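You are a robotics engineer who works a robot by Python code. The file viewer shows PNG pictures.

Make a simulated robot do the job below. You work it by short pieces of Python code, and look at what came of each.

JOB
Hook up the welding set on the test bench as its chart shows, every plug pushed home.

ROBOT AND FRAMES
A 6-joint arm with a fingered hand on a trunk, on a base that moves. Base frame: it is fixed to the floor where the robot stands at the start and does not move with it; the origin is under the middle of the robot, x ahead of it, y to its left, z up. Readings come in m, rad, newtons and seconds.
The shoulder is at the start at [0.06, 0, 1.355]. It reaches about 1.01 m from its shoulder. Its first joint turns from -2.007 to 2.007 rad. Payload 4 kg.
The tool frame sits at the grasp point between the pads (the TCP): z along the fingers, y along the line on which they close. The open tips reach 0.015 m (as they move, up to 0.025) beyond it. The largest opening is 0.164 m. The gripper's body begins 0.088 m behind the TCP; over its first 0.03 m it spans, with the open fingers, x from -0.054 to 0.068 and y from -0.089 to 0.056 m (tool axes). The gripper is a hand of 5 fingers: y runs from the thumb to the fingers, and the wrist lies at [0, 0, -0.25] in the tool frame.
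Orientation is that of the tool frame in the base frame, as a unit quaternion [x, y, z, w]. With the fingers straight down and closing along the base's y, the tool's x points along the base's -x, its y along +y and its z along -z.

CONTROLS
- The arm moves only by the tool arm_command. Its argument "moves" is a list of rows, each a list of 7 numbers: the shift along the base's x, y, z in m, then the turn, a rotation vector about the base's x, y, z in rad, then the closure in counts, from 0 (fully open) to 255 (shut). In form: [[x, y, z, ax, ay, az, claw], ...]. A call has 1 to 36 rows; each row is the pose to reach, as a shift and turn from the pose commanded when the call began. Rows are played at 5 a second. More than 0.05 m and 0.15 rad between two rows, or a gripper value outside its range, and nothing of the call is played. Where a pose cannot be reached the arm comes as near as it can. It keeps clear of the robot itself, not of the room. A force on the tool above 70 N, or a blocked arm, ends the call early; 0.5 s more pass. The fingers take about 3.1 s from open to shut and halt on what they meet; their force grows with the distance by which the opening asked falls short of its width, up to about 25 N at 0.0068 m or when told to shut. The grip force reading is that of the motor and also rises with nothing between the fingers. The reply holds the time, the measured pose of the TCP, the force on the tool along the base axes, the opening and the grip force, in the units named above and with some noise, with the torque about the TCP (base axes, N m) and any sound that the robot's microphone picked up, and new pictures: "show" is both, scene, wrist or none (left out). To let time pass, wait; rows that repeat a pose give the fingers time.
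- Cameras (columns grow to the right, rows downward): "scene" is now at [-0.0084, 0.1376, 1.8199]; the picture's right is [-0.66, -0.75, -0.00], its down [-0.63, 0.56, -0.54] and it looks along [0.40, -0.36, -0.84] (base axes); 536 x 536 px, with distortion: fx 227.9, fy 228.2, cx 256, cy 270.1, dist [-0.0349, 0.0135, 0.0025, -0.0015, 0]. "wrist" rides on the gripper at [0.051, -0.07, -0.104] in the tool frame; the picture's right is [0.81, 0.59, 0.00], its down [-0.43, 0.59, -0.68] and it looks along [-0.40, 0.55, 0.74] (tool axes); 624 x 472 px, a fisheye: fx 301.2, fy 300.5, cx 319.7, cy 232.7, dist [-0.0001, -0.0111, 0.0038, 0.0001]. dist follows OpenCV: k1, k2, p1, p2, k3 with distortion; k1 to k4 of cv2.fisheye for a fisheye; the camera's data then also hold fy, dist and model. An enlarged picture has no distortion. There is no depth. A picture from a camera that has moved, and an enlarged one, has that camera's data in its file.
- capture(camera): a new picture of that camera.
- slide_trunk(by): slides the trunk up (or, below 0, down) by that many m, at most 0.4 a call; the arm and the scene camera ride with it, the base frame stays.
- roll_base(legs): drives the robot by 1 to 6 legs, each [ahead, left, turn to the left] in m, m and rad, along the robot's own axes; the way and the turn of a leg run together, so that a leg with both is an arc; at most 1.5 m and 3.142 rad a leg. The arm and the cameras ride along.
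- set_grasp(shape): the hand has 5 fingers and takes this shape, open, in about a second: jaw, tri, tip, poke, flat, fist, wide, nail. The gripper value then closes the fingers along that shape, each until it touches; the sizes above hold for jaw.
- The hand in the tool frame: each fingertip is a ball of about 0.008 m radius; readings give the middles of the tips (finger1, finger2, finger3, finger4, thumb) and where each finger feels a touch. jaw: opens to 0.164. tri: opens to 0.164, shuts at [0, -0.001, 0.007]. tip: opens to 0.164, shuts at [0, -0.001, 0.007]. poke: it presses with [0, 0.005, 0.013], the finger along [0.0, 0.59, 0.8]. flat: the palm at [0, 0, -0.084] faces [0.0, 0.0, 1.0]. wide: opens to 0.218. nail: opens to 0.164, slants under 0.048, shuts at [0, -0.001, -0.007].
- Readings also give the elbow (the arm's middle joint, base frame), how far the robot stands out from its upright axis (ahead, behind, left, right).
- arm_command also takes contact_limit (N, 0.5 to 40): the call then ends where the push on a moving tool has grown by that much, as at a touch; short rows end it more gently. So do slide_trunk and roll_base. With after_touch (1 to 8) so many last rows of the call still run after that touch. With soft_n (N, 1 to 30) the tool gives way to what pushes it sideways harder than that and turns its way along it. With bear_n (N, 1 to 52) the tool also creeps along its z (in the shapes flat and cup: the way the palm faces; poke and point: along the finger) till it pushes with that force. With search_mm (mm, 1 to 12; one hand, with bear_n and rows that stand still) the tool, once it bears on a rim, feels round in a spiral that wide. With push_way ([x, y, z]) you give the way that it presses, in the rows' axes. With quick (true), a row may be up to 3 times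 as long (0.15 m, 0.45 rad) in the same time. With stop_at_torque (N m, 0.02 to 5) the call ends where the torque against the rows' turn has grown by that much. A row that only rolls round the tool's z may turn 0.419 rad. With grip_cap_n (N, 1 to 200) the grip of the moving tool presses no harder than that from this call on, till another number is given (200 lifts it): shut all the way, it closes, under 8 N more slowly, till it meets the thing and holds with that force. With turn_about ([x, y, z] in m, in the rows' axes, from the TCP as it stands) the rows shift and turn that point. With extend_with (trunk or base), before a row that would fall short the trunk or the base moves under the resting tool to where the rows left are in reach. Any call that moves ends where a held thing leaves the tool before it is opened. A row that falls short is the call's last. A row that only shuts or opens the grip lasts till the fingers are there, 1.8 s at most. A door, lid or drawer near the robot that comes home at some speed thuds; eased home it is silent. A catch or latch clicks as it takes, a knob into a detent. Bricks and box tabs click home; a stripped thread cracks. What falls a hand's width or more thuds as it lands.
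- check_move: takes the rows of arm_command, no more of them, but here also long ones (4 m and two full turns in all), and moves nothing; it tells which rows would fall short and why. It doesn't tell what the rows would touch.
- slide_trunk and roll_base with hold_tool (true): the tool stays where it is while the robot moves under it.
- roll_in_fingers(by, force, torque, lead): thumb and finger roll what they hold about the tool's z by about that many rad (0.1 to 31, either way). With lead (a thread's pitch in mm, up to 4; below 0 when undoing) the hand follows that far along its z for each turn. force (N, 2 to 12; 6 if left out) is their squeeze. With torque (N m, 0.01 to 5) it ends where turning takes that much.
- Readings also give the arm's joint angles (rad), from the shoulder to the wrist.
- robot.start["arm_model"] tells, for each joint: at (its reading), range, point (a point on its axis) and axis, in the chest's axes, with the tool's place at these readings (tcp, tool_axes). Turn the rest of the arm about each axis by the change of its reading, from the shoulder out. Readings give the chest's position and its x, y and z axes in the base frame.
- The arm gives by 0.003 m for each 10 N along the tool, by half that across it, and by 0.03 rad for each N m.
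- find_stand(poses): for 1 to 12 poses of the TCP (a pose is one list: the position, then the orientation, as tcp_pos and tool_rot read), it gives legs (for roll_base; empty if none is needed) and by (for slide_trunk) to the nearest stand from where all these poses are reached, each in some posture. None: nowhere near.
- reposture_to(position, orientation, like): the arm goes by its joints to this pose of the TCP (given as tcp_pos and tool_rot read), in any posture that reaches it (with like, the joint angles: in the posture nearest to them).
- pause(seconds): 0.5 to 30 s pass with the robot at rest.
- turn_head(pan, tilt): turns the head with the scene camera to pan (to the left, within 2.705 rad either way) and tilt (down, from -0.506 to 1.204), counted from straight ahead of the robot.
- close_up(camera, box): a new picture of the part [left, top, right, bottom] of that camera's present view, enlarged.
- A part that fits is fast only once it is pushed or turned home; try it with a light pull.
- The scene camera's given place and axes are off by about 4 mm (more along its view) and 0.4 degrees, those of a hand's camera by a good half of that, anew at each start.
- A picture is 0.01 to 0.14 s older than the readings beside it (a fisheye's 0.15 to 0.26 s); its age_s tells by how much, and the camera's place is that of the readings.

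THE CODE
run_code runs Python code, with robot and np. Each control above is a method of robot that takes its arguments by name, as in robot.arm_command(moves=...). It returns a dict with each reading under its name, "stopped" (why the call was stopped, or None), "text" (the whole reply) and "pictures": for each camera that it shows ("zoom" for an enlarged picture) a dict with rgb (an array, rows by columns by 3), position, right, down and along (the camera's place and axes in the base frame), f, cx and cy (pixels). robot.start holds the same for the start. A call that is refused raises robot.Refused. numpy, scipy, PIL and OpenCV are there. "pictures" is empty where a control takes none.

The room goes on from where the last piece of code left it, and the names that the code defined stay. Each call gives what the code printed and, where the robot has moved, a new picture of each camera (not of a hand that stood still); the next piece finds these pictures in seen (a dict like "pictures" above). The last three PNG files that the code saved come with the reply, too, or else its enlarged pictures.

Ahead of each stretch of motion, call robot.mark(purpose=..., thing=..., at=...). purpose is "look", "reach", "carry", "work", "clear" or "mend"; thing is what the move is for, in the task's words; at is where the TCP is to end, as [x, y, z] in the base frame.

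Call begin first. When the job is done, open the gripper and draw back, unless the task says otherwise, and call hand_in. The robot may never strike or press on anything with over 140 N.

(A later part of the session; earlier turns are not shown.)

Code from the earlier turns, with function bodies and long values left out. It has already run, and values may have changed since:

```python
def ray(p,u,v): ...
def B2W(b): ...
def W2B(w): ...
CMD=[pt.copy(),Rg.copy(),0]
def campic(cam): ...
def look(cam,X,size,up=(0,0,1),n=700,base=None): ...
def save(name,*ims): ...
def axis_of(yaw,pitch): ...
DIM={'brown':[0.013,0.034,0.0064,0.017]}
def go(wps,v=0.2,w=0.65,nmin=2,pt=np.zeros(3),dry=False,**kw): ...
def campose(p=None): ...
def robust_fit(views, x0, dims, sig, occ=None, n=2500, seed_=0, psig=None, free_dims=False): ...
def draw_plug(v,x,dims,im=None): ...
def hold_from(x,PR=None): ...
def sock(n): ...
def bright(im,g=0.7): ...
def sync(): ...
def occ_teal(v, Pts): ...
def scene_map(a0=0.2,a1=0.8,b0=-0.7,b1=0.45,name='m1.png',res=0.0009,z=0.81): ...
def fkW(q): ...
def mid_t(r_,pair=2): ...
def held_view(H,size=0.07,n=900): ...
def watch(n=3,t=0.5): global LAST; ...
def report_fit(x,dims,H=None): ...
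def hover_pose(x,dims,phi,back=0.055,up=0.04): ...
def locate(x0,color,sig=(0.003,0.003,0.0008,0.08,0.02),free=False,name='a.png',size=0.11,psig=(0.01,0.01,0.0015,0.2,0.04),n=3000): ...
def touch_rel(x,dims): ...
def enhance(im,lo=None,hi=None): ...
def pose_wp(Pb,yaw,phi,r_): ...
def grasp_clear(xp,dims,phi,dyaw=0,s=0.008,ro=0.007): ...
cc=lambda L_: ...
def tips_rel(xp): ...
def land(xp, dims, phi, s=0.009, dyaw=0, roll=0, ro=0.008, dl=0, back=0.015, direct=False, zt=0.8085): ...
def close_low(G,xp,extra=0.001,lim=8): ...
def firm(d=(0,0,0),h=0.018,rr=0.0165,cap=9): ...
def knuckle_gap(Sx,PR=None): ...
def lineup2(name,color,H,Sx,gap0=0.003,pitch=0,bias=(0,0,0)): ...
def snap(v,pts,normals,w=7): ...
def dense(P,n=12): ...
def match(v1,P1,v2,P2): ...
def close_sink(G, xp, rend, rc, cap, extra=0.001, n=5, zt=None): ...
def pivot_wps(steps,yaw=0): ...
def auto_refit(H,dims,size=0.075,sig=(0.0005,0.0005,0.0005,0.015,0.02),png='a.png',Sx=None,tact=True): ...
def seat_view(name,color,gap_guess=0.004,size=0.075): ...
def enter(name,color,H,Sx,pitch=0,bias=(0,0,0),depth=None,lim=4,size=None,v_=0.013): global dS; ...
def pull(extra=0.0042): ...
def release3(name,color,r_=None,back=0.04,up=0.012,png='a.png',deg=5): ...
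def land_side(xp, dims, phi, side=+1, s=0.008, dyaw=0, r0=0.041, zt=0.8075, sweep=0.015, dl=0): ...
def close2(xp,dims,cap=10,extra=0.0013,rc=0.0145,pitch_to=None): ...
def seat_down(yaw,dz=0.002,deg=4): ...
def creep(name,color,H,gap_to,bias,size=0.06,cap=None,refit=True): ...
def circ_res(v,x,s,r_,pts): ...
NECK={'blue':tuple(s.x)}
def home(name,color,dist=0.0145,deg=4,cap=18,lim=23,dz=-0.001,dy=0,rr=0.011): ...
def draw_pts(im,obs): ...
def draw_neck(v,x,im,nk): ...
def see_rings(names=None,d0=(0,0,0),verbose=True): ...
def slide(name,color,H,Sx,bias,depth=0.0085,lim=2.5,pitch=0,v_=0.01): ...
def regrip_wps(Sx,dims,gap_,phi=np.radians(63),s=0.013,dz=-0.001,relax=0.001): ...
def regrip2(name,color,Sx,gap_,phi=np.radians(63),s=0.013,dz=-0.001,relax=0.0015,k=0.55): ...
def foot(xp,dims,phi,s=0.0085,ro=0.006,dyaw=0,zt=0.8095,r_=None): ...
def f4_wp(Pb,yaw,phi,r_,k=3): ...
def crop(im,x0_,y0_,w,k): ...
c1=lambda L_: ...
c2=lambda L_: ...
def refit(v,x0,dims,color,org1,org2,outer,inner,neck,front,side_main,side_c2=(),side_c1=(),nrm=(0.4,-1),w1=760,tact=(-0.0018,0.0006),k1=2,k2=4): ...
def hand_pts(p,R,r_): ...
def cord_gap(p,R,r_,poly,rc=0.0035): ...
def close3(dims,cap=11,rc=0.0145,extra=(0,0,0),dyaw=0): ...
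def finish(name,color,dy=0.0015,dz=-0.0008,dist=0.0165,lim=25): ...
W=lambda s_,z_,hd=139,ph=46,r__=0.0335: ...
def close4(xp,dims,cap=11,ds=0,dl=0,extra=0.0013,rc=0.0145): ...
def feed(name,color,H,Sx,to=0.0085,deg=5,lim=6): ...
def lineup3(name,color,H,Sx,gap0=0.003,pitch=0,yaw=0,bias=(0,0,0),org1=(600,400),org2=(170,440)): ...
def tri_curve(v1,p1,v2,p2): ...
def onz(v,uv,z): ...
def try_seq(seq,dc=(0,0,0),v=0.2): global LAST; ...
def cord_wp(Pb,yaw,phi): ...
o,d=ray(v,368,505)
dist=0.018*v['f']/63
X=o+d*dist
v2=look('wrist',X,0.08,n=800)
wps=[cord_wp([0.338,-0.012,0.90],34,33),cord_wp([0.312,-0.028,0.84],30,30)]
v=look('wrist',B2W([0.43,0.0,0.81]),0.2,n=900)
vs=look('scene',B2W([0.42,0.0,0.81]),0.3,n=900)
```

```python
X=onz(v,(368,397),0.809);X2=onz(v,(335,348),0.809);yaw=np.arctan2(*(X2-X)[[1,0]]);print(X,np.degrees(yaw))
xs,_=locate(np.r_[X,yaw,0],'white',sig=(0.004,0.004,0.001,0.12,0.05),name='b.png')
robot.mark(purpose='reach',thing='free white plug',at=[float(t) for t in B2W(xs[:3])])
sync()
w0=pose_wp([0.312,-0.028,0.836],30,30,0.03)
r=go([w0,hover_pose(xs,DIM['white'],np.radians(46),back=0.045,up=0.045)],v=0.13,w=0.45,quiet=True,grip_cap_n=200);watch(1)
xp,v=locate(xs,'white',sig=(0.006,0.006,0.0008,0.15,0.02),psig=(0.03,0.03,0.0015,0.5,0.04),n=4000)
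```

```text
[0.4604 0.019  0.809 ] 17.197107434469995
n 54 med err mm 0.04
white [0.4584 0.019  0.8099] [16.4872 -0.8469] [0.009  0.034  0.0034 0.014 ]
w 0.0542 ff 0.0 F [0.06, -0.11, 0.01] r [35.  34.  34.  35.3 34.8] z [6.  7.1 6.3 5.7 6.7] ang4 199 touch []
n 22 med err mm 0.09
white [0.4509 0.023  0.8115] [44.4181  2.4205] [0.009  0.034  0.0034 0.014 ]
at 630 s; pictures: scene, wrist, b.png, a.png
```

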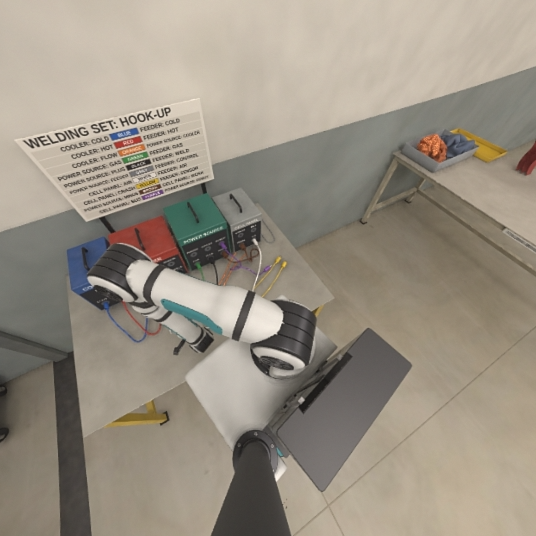

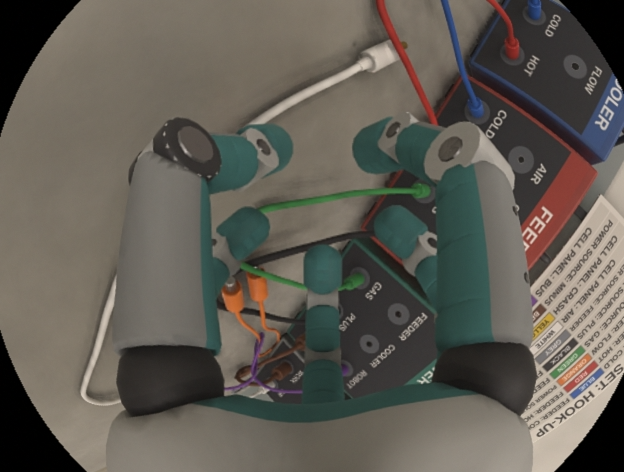

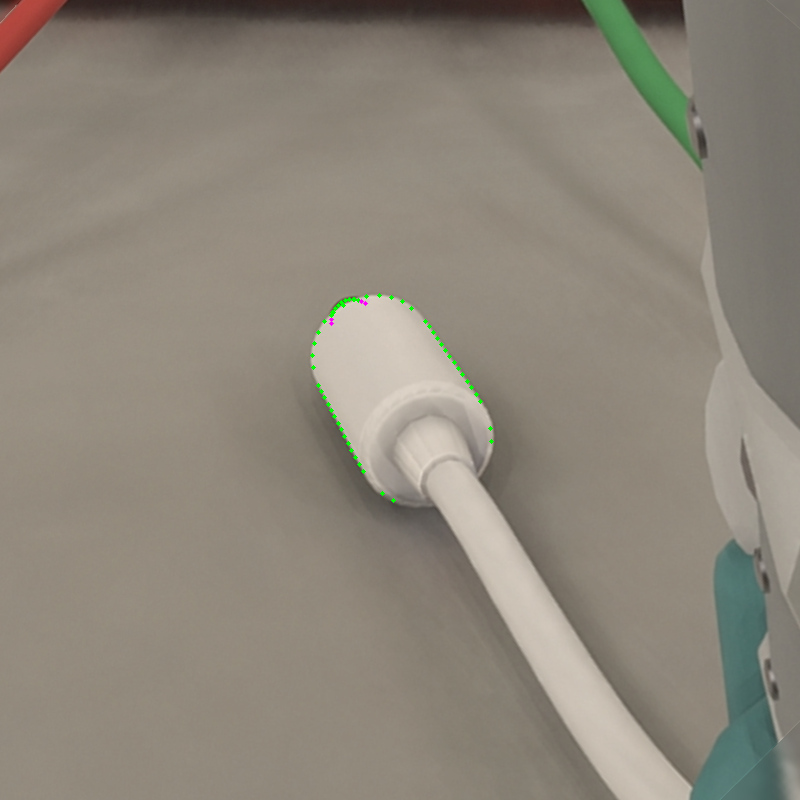

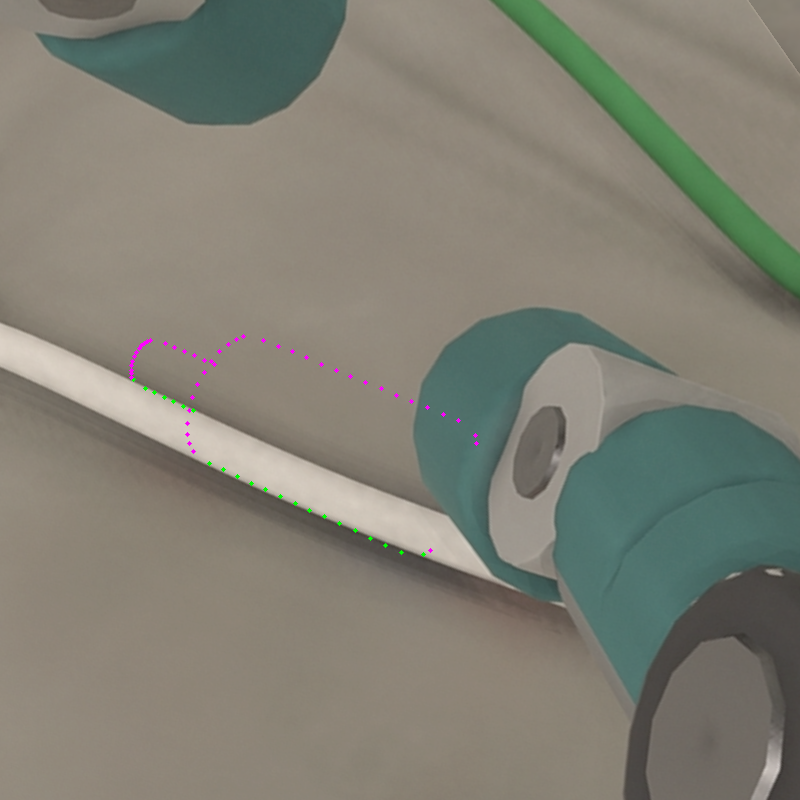

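```python
p=campic('wrist');X=onz(p,(367,60),0.809);X2=onz(p,(393,50),0.809);yaw=np.arctan2(*(X2-X)[[1,0]]);print(X,np.degrees(yaw))
xp,v=locate(np.r_[X,yaw,0],'white',sig=(0.004,0.004,0.0008,0.15,0.03),psig=(0.03,0.03,0.0015,0.5,0.04),n=4000,size=0.16)
L=scene_map(0.25,0.8,-0.5,0.35,name='m1.png',res=0.0008)
```

```text
[0.5124 0.0918 0.809 ] 40.88257814036493
n 53 med err mm 0.02
white [0.5121 0.0905 0.8106] [44.2741 -0.3271] [0.009  0.034  0.0034 0.014 ]
at 630 s; pictures: a.png, m1.png
```

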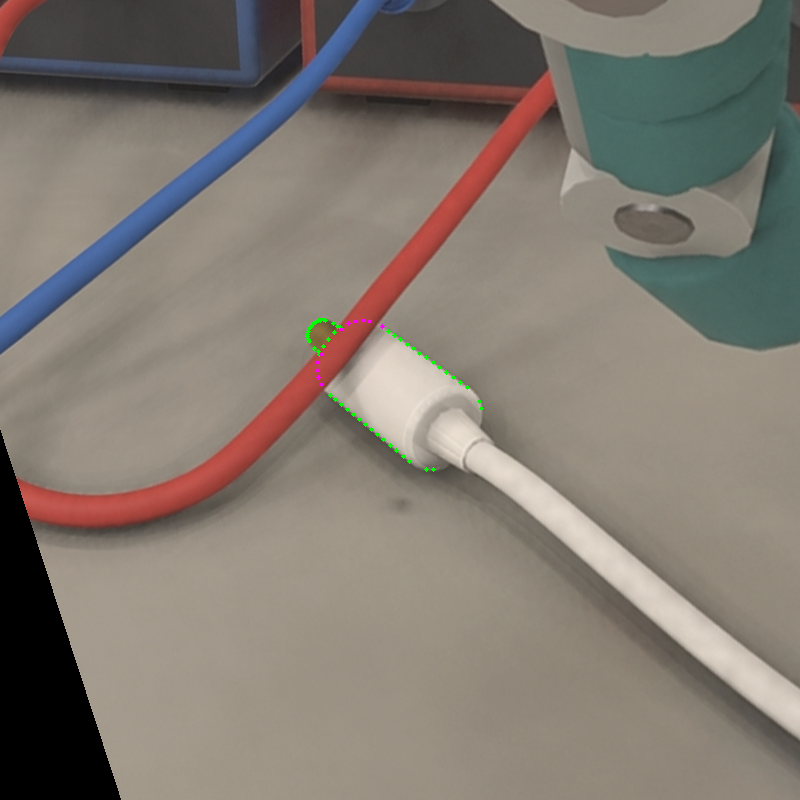

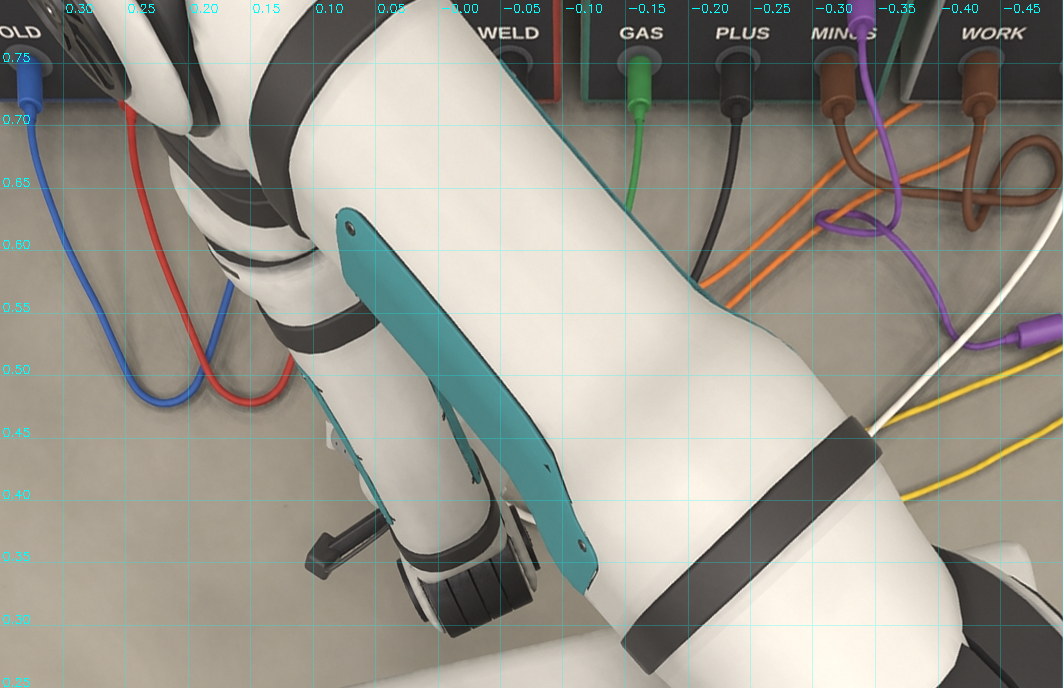

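```python
D=DIM['white'];phi=np.radians(46)
robot.mark(purpose='reach',thing='free white plug',at=[float(t) for t in B2W(xp[:3])])
wp=hover_pose(xp,D,phi,back=0.04,up=0.036);print(try_seq([wp]))
r=go([wp],v=0.15,w=0.6,quiet=True,grip_cap_n=200);watch(1)
xp,v=locate(xp,'white')
```

```text
(np.float64(9.749066471953343e-06), array([1.42, 1.44, 0.38, 2.49, 0.33, 2.22]), np.float64(0.91), array([-0.3 ,  1.26,  1.99, -0.23, -0.91,  0.6 ]))
w 0.0542 ff 0.1 F [-0.26, -0.29, -0.1] r [35.  34.  34.  34.4 34.8] z [6.  7.1 6.3 6.1 6.7] ang4 198 touch []
n 44 med err mm 0.03
white [0.511  0.09   0.8102] [44.4278 -0.5099] [0.009  0.034  0.0034 0.014 ]
at 632 s; pictures: scene, wrist, a.png
```

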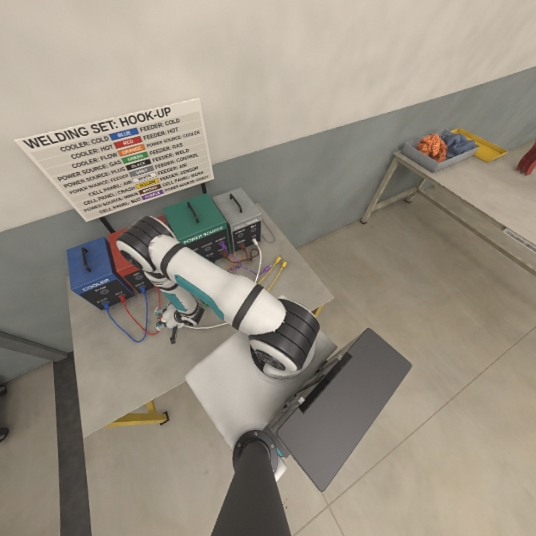

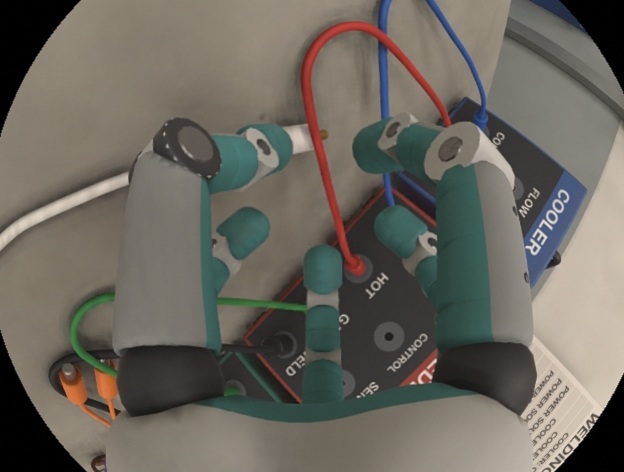

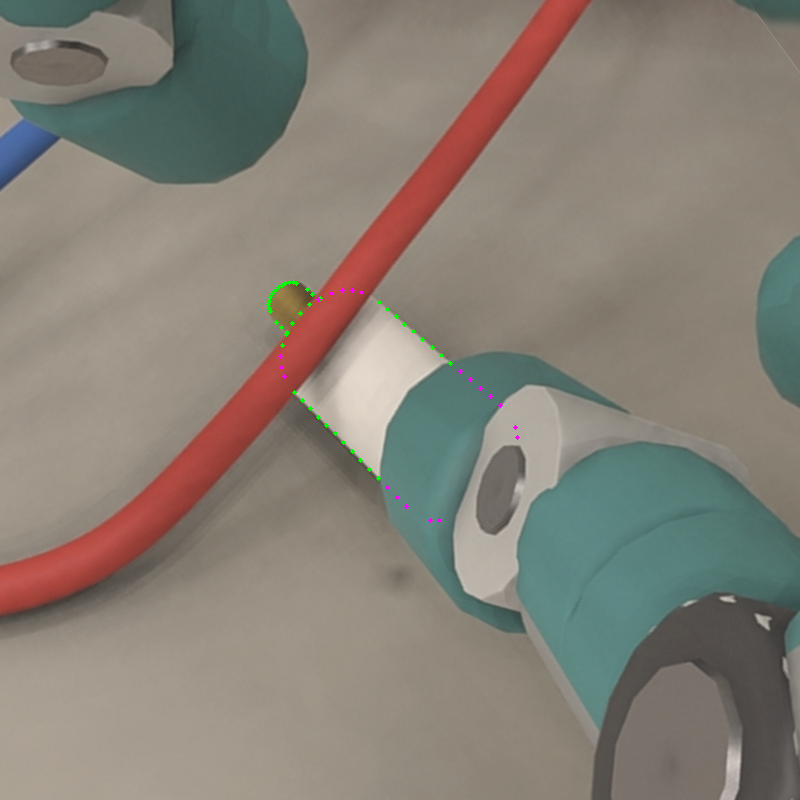

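```python
xp[2]=0.8095
ld=land(xp,D,phi,s=0.008,ro=0.006,zt=0.8075)
v=look('wrist',B2W(xp[:3])+0.015*axis_of(*xp[3:]),0.09,n=800);save('a.png',bright(v['rgb'],0.8))
```

```text
STOPPED stopped in row 4: the force on the tool changed by as much as was asked; the commanded pose now lies on the row's line, as far along as the tool got
tips (s,l,z) [[5.5, -21.4, 809.8], [6.0, 16.6, 809.5]] r [33.  32.  32.3 32.1 32.2] F [0.8, -0.9, 2.1] touch z [None, None, None, np.float64(801.5), np.float64(800.4)]
at 635 s; pictures: scene, wrist, a.png
```

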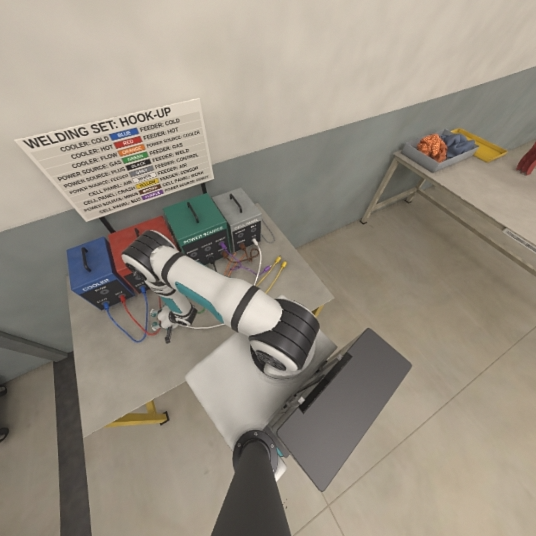

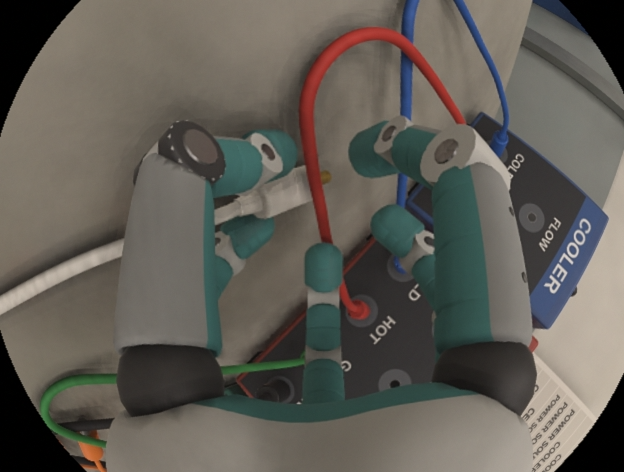

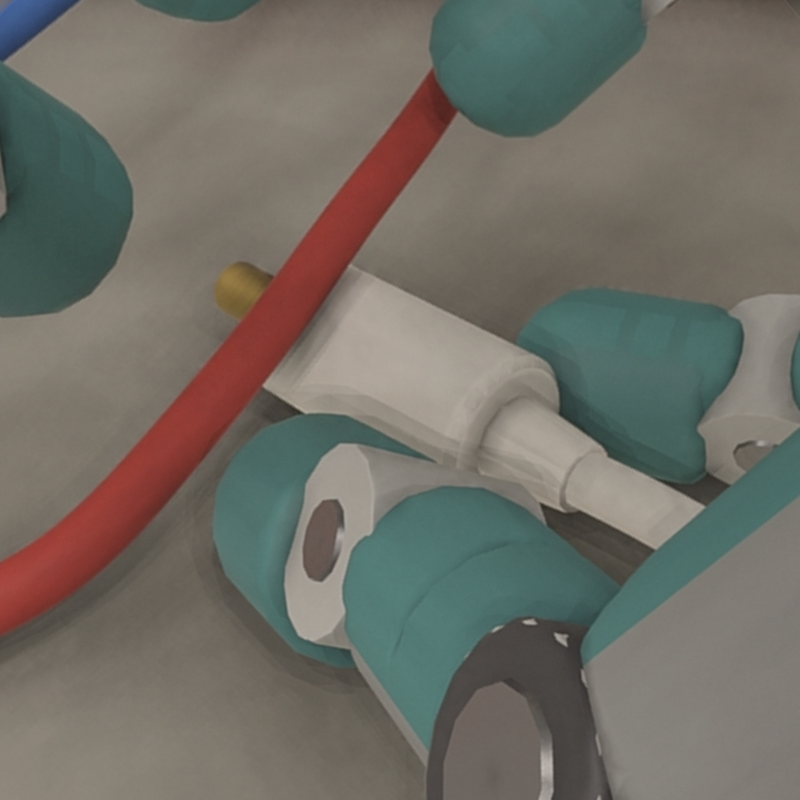

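```python
close4(xp,D,cap=11)
H=hold_from(xp);v,x0=held_view(H,size=0.07,n=900)
x,dm,ims=robust_fit([v],x0,D,(0.002,0.002,0.001,0.06,0.06),occ=occ_teal,psig=(0.004,0.004,0.002,0.2,0.2),n=2500);H=report_fit(x,D);touch_rel(x,D);save('a.png',bright(ims[0],0.8))
```

```text
w 0.0249 ff 11.2 F [-0.92, -0.58, 4.05] r [12.3 12.2 10.3 18.8 20.7] z [4.  3.2 4.4 3.  6.4] ang4 180 touch [0, 0, 0, 1, 1]
tips (s,l,z) [[13.6, -16.0, 815.4], [12.0, 11.5, 809.1]] r [12.3 12.2 10.3 18.8 20.7] F [-0.9, -0.4, 4.1] touch z [None, None, None, np.float64(814.2), np.float64(809.3)]
n 9 med err mm 0.06
plug [0.5127 0.0887 0.8103] [45.6628 -2.4406] tips s [21.7 28.6 22.1 12.8 12.1] radial [19.  23.  16.8 15.2 13.4] phi_eff 49
tips (s,l,u) [[21.7, 13.2, 13.6], [28.6, 1.0, 23.0], [22.1, -9.3, 13.9], [12.8, -14.2, 5.6], [12.1, 13.3, -0.8]]
touch (s,l,u) [None, None, None, [15.2, -10.7, 4.5], [11.5, 8.2, -0.5]]
at 637 s; pictures: scene, wrist, a.png
```

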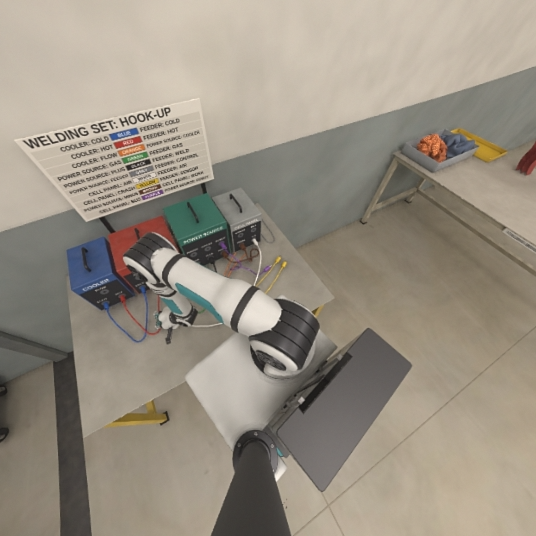

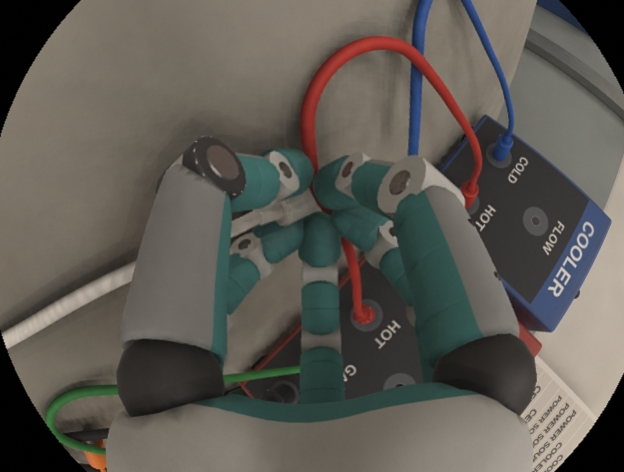

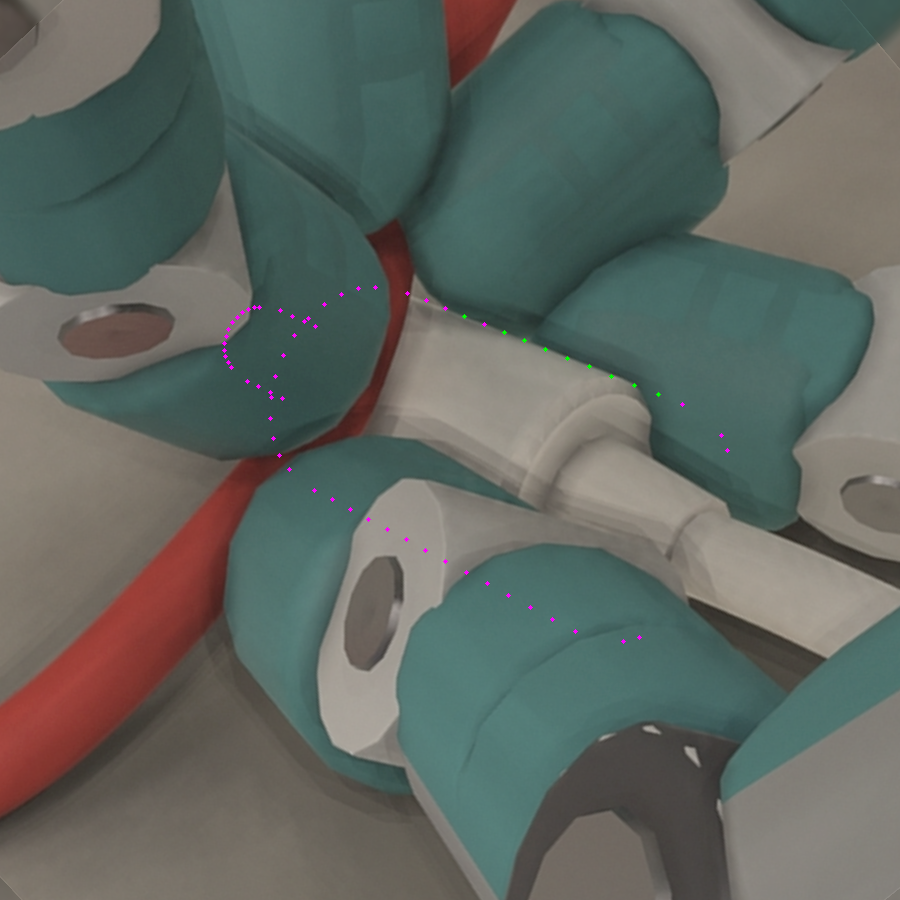

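```python
H=hold_from(np.r_[xp[:3]+0.006*W2B(axis_of(xp[3],0)),xp[3],0]);v,x0=held_view(H,size=0.06,n=1000);E=enhance(v['rgb']);save('b.png',crop(E,560,380,380,2),crop(E,330,300,190,4));save('c.png',draw_neck(v,x0,draw_plug(v,x0,D,E),NECK['white']))
print(NECK)
```

```text
{'blue': (np.float64(-0.010306195858435209), np.float64(0.003773117188506998)), 'red': (np.float64(-0.010306195858435209), np.float64(0.003773117188506998)), 'green': (np.float64(-0.010306195858435209), np.float64(0.003773117188506998)), 'white': (np.float64(-0.010306195858435209), np.float64(0.003773117188506998))}
at 637 s; pictures: b.png, c.png
```

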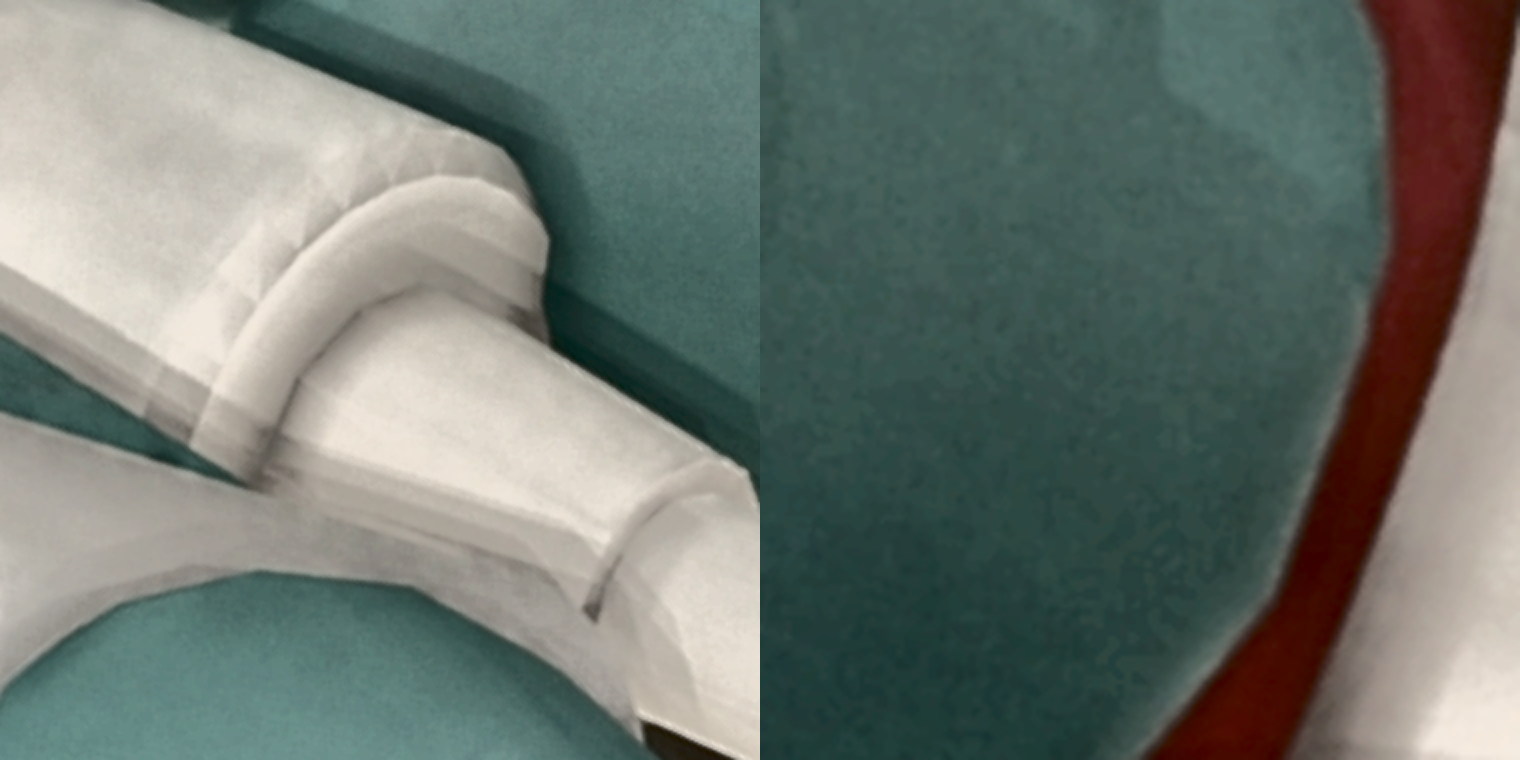

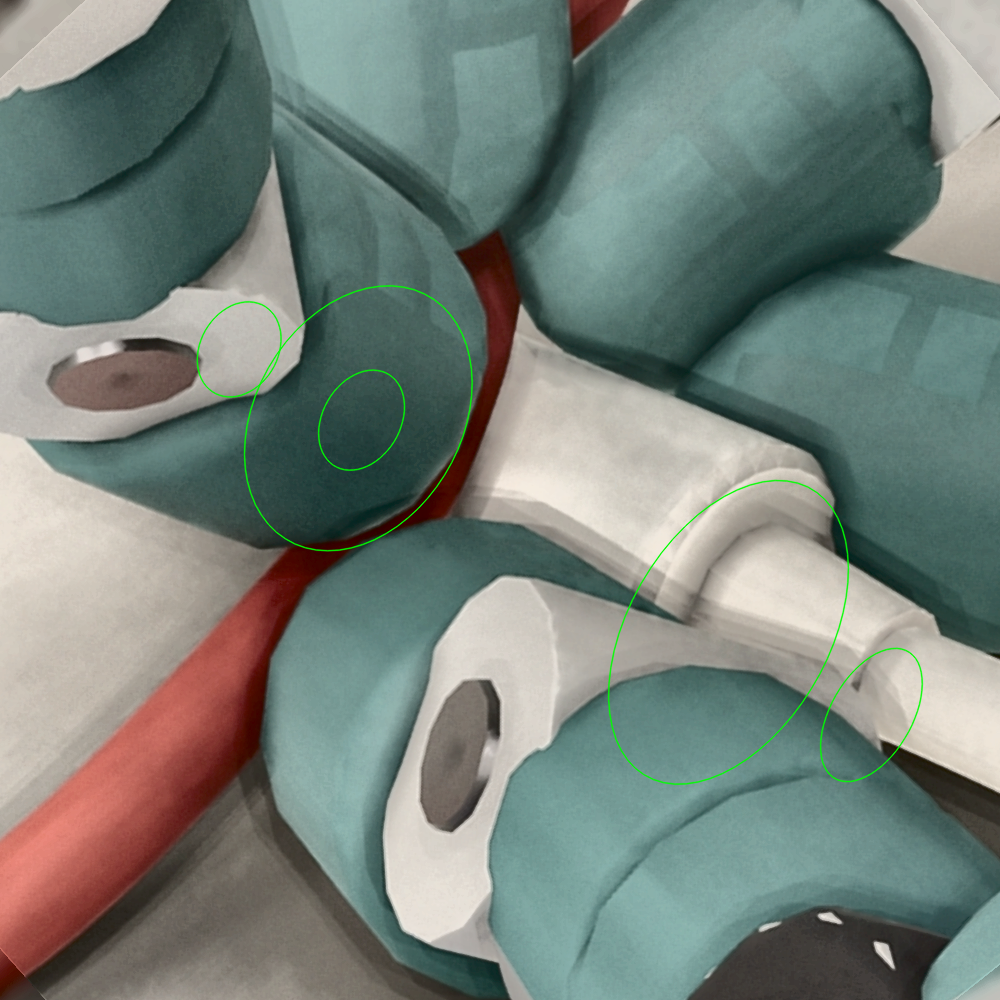

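```python
Sx=sock('f_air')+[-0.001,0.0045,0.0015]
x,H=refit(v,x0,D,'white',(560,380),(330,300),outer=[(150,395),(178,328),(230,258),(300,193),(370,145),(430,125)],inner=[(195,430),(222,358),(260,303),(310,245),(370,200),(430,176),(490,182),(535,215)],neck=[(583,590),(600,545),(635,500),(680,468),(720,458),(748,475)],front=[],side_main=[(600,365),(640,380),(690,399),(740,421)],tact=(-0.0018,0.001))
```

```text
rms 0.90 sd [0.0012 0.0002 0.0006 0.0271 0.0198]
plug [0.5164 0.0932 0.8106] [45.8155 -2.6762] tips s [15.8 22.7 16.2  6.9  6.3] radial [18.3 22.6 16.7 15.5 12.9] phi_eff 49
tips (s,l,u) [[15.8, 12.7, 13.2], [22.7, 0.5, 22.6], [16.2, -9.9, 13.5], [6.9, -14.7, 5.2], [6.3, 12.8, -1.2]]
touch (s,l,u) [None, None, None, [9.3, -11.2, 4.0], [5.6, 7.7, -1.0]]
tip-S [-0.1662  0.0087 -0.1281]
at 637 s; pictures: a.png
```

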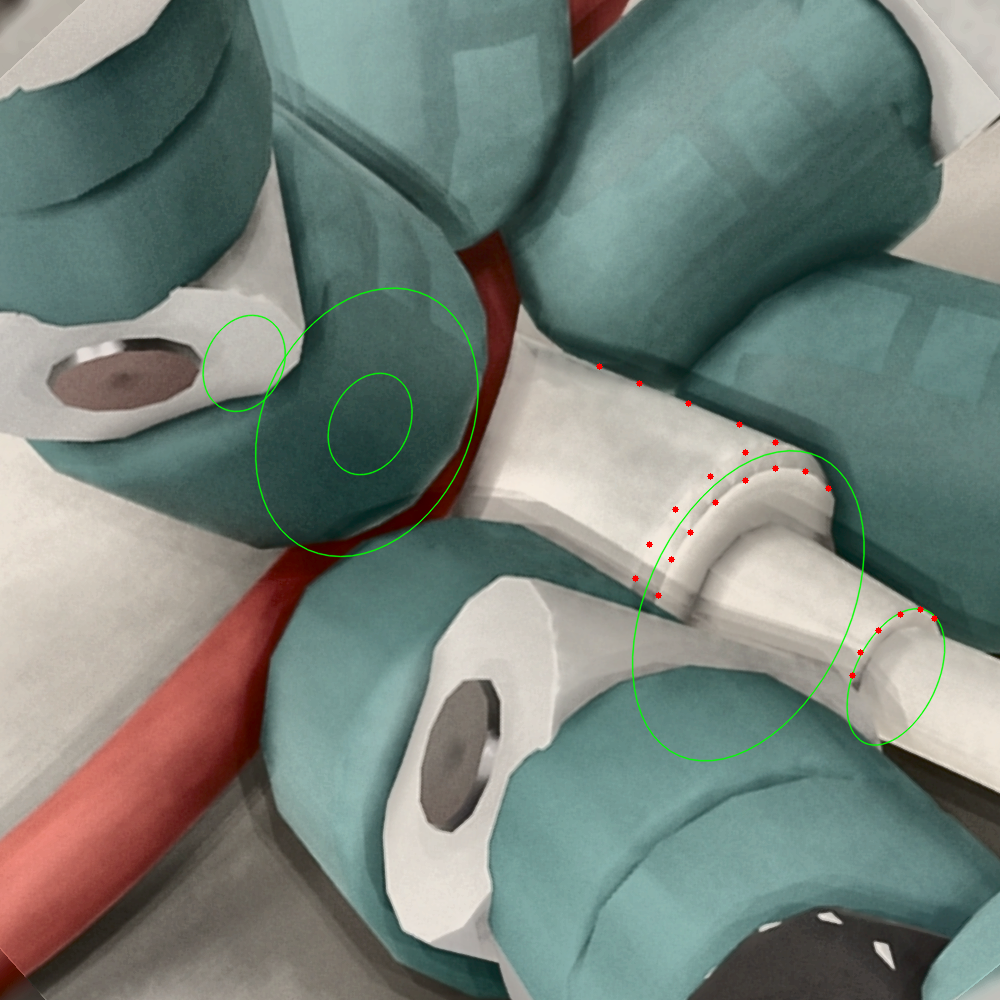

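```python
S0=sock('f_air')+[-0.001,0.0045,0.0015]
robot.mark(purpose='carry',thing='white plug to FEEDER AIR',at=[float(t) for t in B2W(S0+[-0.05,0,0])])
sync();f=W2B(axis_of(x[3],0))
r=go([(CMD[0]+B2W(-0.012*f+[0,0,0.002]),CMD[1],CMD[2]),(CMD[0]+B2W(-0.04*f+[0,0,0.007]),CMD[1],CMD[2])],v=0.05,quiet=True);watch(2)
v,x0=held_view(H,size=0.06,n=1000);E=enhance(v['rgb']);save('c.png',draw_neck(v,x0,draw_plug(v,x0,D,E),NECK['white']));touch_rel(x0,D)
```

```text
STOPPED stopped in row 6: the held thing left the tool; the commanded pose is now the measured one
w 0.0139 ff 0.1 F [-0.29, -0.36, 0.9] r [13.5 14.1 13.3 12.2 13.8] z [6.2 6.2 6.8 6.2 6.3] ang4 200 touch [0, 0, 0, 1, 0]
w 0.014 ff 0.0 F [-0.13, 0.23, 1.22] r [15.1 14.8 14.  13.8 13.8] z [5.7 5.6 5.6 5.8 6.3] ang4 197 touch [0, 0, 0, 1, 0]
tips (s,l,u) [[20.1, 14.6, 15.7], [26.1, -0.8, 23.0], [18.2, -13.3, 14.2], [9.1, -7.8, 3.5], [9.5, 8.3, 2.9]]
touch (s,l,u) [None, None, None, [12.5, -10.5, -1.7], None]
at 640 s; pictures: scene, wrist, c.png
```

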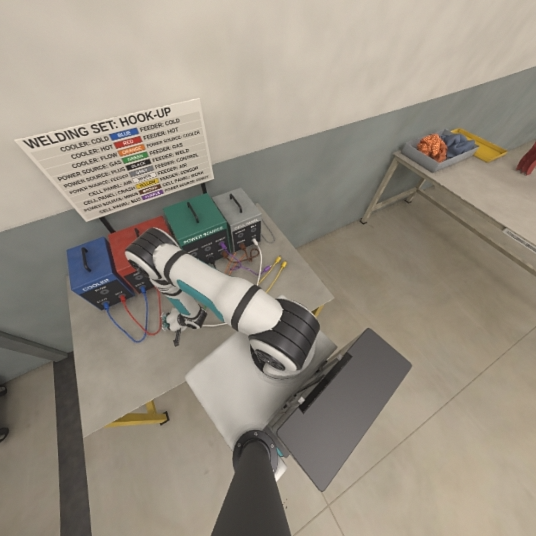

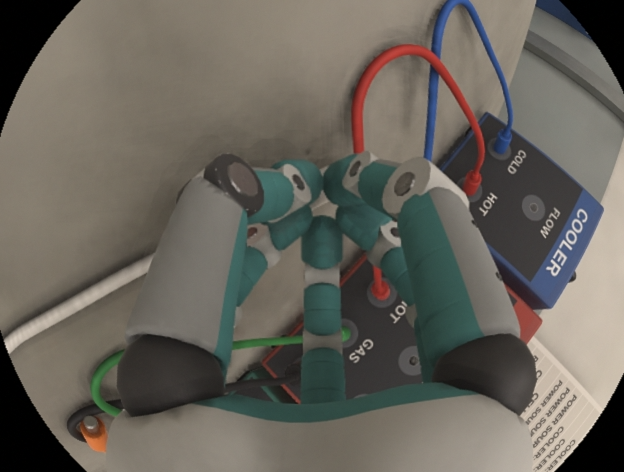

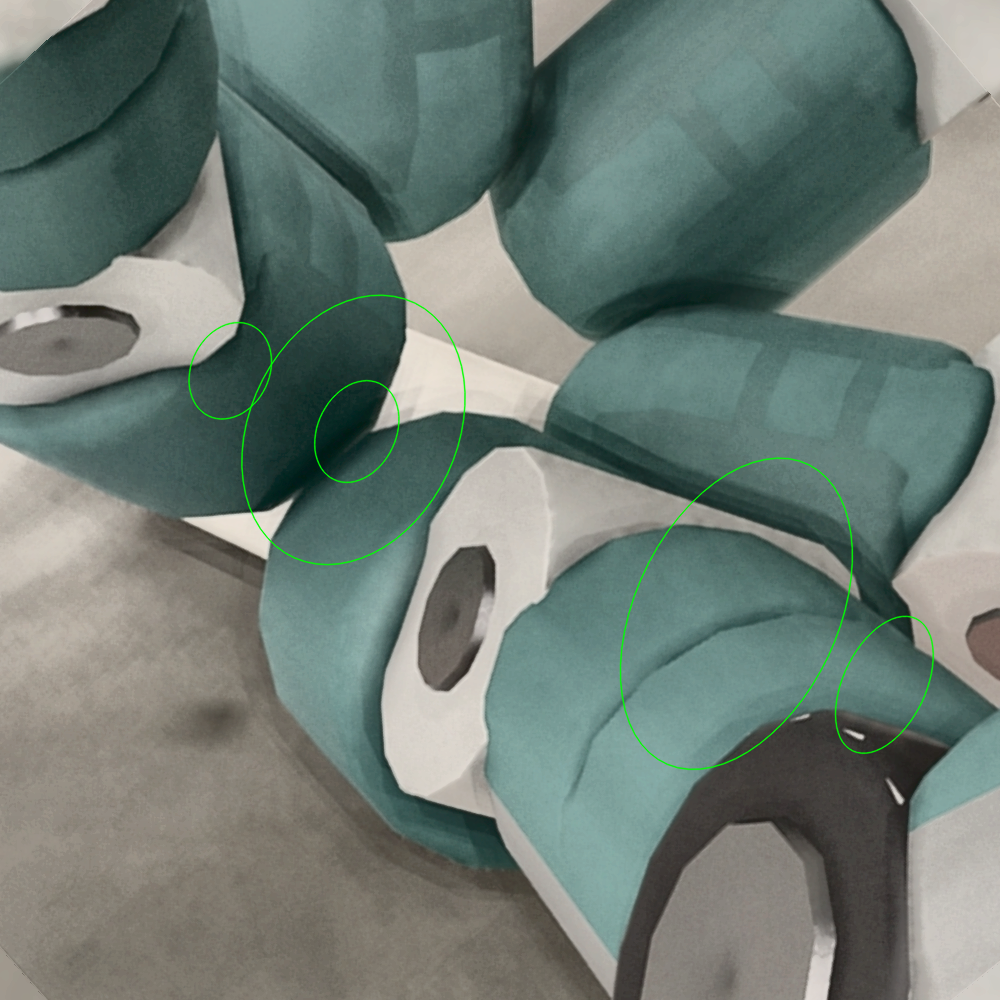

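```python
robot.mark(purpose='mend',thing='regrip white plug',at=[float(t) for t in CMD[0]])
sync();P_,R_=campose();M=W2B(P_+R_@mid_t(0.014));print(M)
f=W2B(axis_of(x[3],0))
r=go([pose_wp(M+[0,0,0.006]-0.003*f,45.5,46,0.02),pose_wp(M+[0,0,0.010]-0.008*f,45.5,46,0.033)],v=0.05,quiet=True,grip_cap_n=200);watch(1)
xp,v=locate(np.r_[M[:2]+0.004*f[:2],0.8095,x[3],0],'white',sig=(0.006,0.006,0.0008,0.12,0.02),psig=(0.03,0.03,0.0015,0.4,0.04),n=4000,size=0.1)
```

```text
[0.4943 0.0727 0.8181]
w 0.05 ff 0.0 F [0.33, 0.03, -0.45] r [33.2 33.1 33.4 32.4 33.1] z [5.4 6.8 6.5 7.6 6.5] ang4 199 touch []
n 52 med err mm 0.04
white [0.5042 0.0735 0.8111] [51.0385 -2.1933] [0.009  0.034  0.0034 0.014 ]
at 643 s; pictures: scene, wrist, a.png
```

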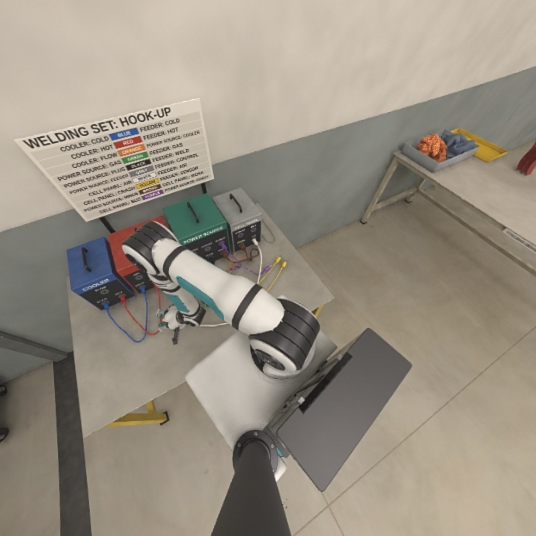

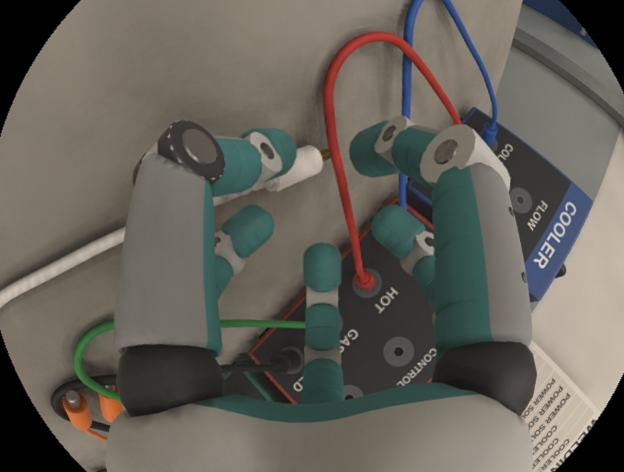

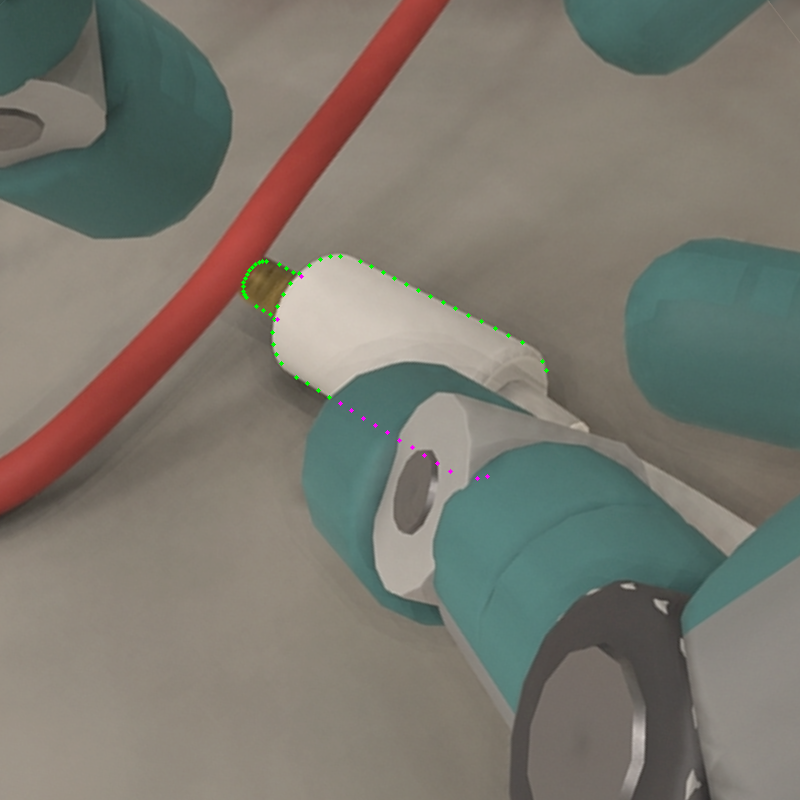

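```python
xp[2]=0.810
ld=land(xp,D,phi,s=0.0095,ro=0.006,zt=0.8075)
close4(xp,D,cap=11)
H=hold_from(np.r_[xp[:3]+0.004*W2B(axis_of(xp[3],0))+[0,0,0.001],xp[3],0]);v,x0=held_view(H,size=0.06,n=1000);E=enhance(v['rgb']);save('b.png',crop(E,560,380,380,2),crop(E,180,440,190,4));save('c.png',draw_neck(v,x0,draw_plug(v,x0,D,E),NECK['white']))
```

```text
STOPPED stopped in row 4: the force on the tool changed by as much as was asked; the commanded pose now lies on the row's line, as far along as the tool got
tips (s,l,z) [[9.5, -20.5, 809.5], [9.4, 18.1, 809.4]] r [33.2 33.1 33.4 32.6 32.5] F [-1.0, -0.2, 0.7] touch z [None, None, None, None, np.float64(800.5)]
w 0.0349 ff 4.8 F [-0.7, -0.42, 1.52] r [18.3 19.8 18.5 22.1 22.6] z [3.4 3.7 4.2 5.  4.5] ang4 185 touch [0, 0, 0, 1, 1]
tips (s,l,z) [[15.7, -17.1, 810.4], [12.4, 12.4, 807.7]] r [18.3 19.8 18.5 22.1 22.6] F [-0.1, -2.0, 1.8] touch z [None, None, None, np.float64(811.0), np.float64(804.2)]
at 647 s; pictures: scene, wrist, b.png, c.png
```

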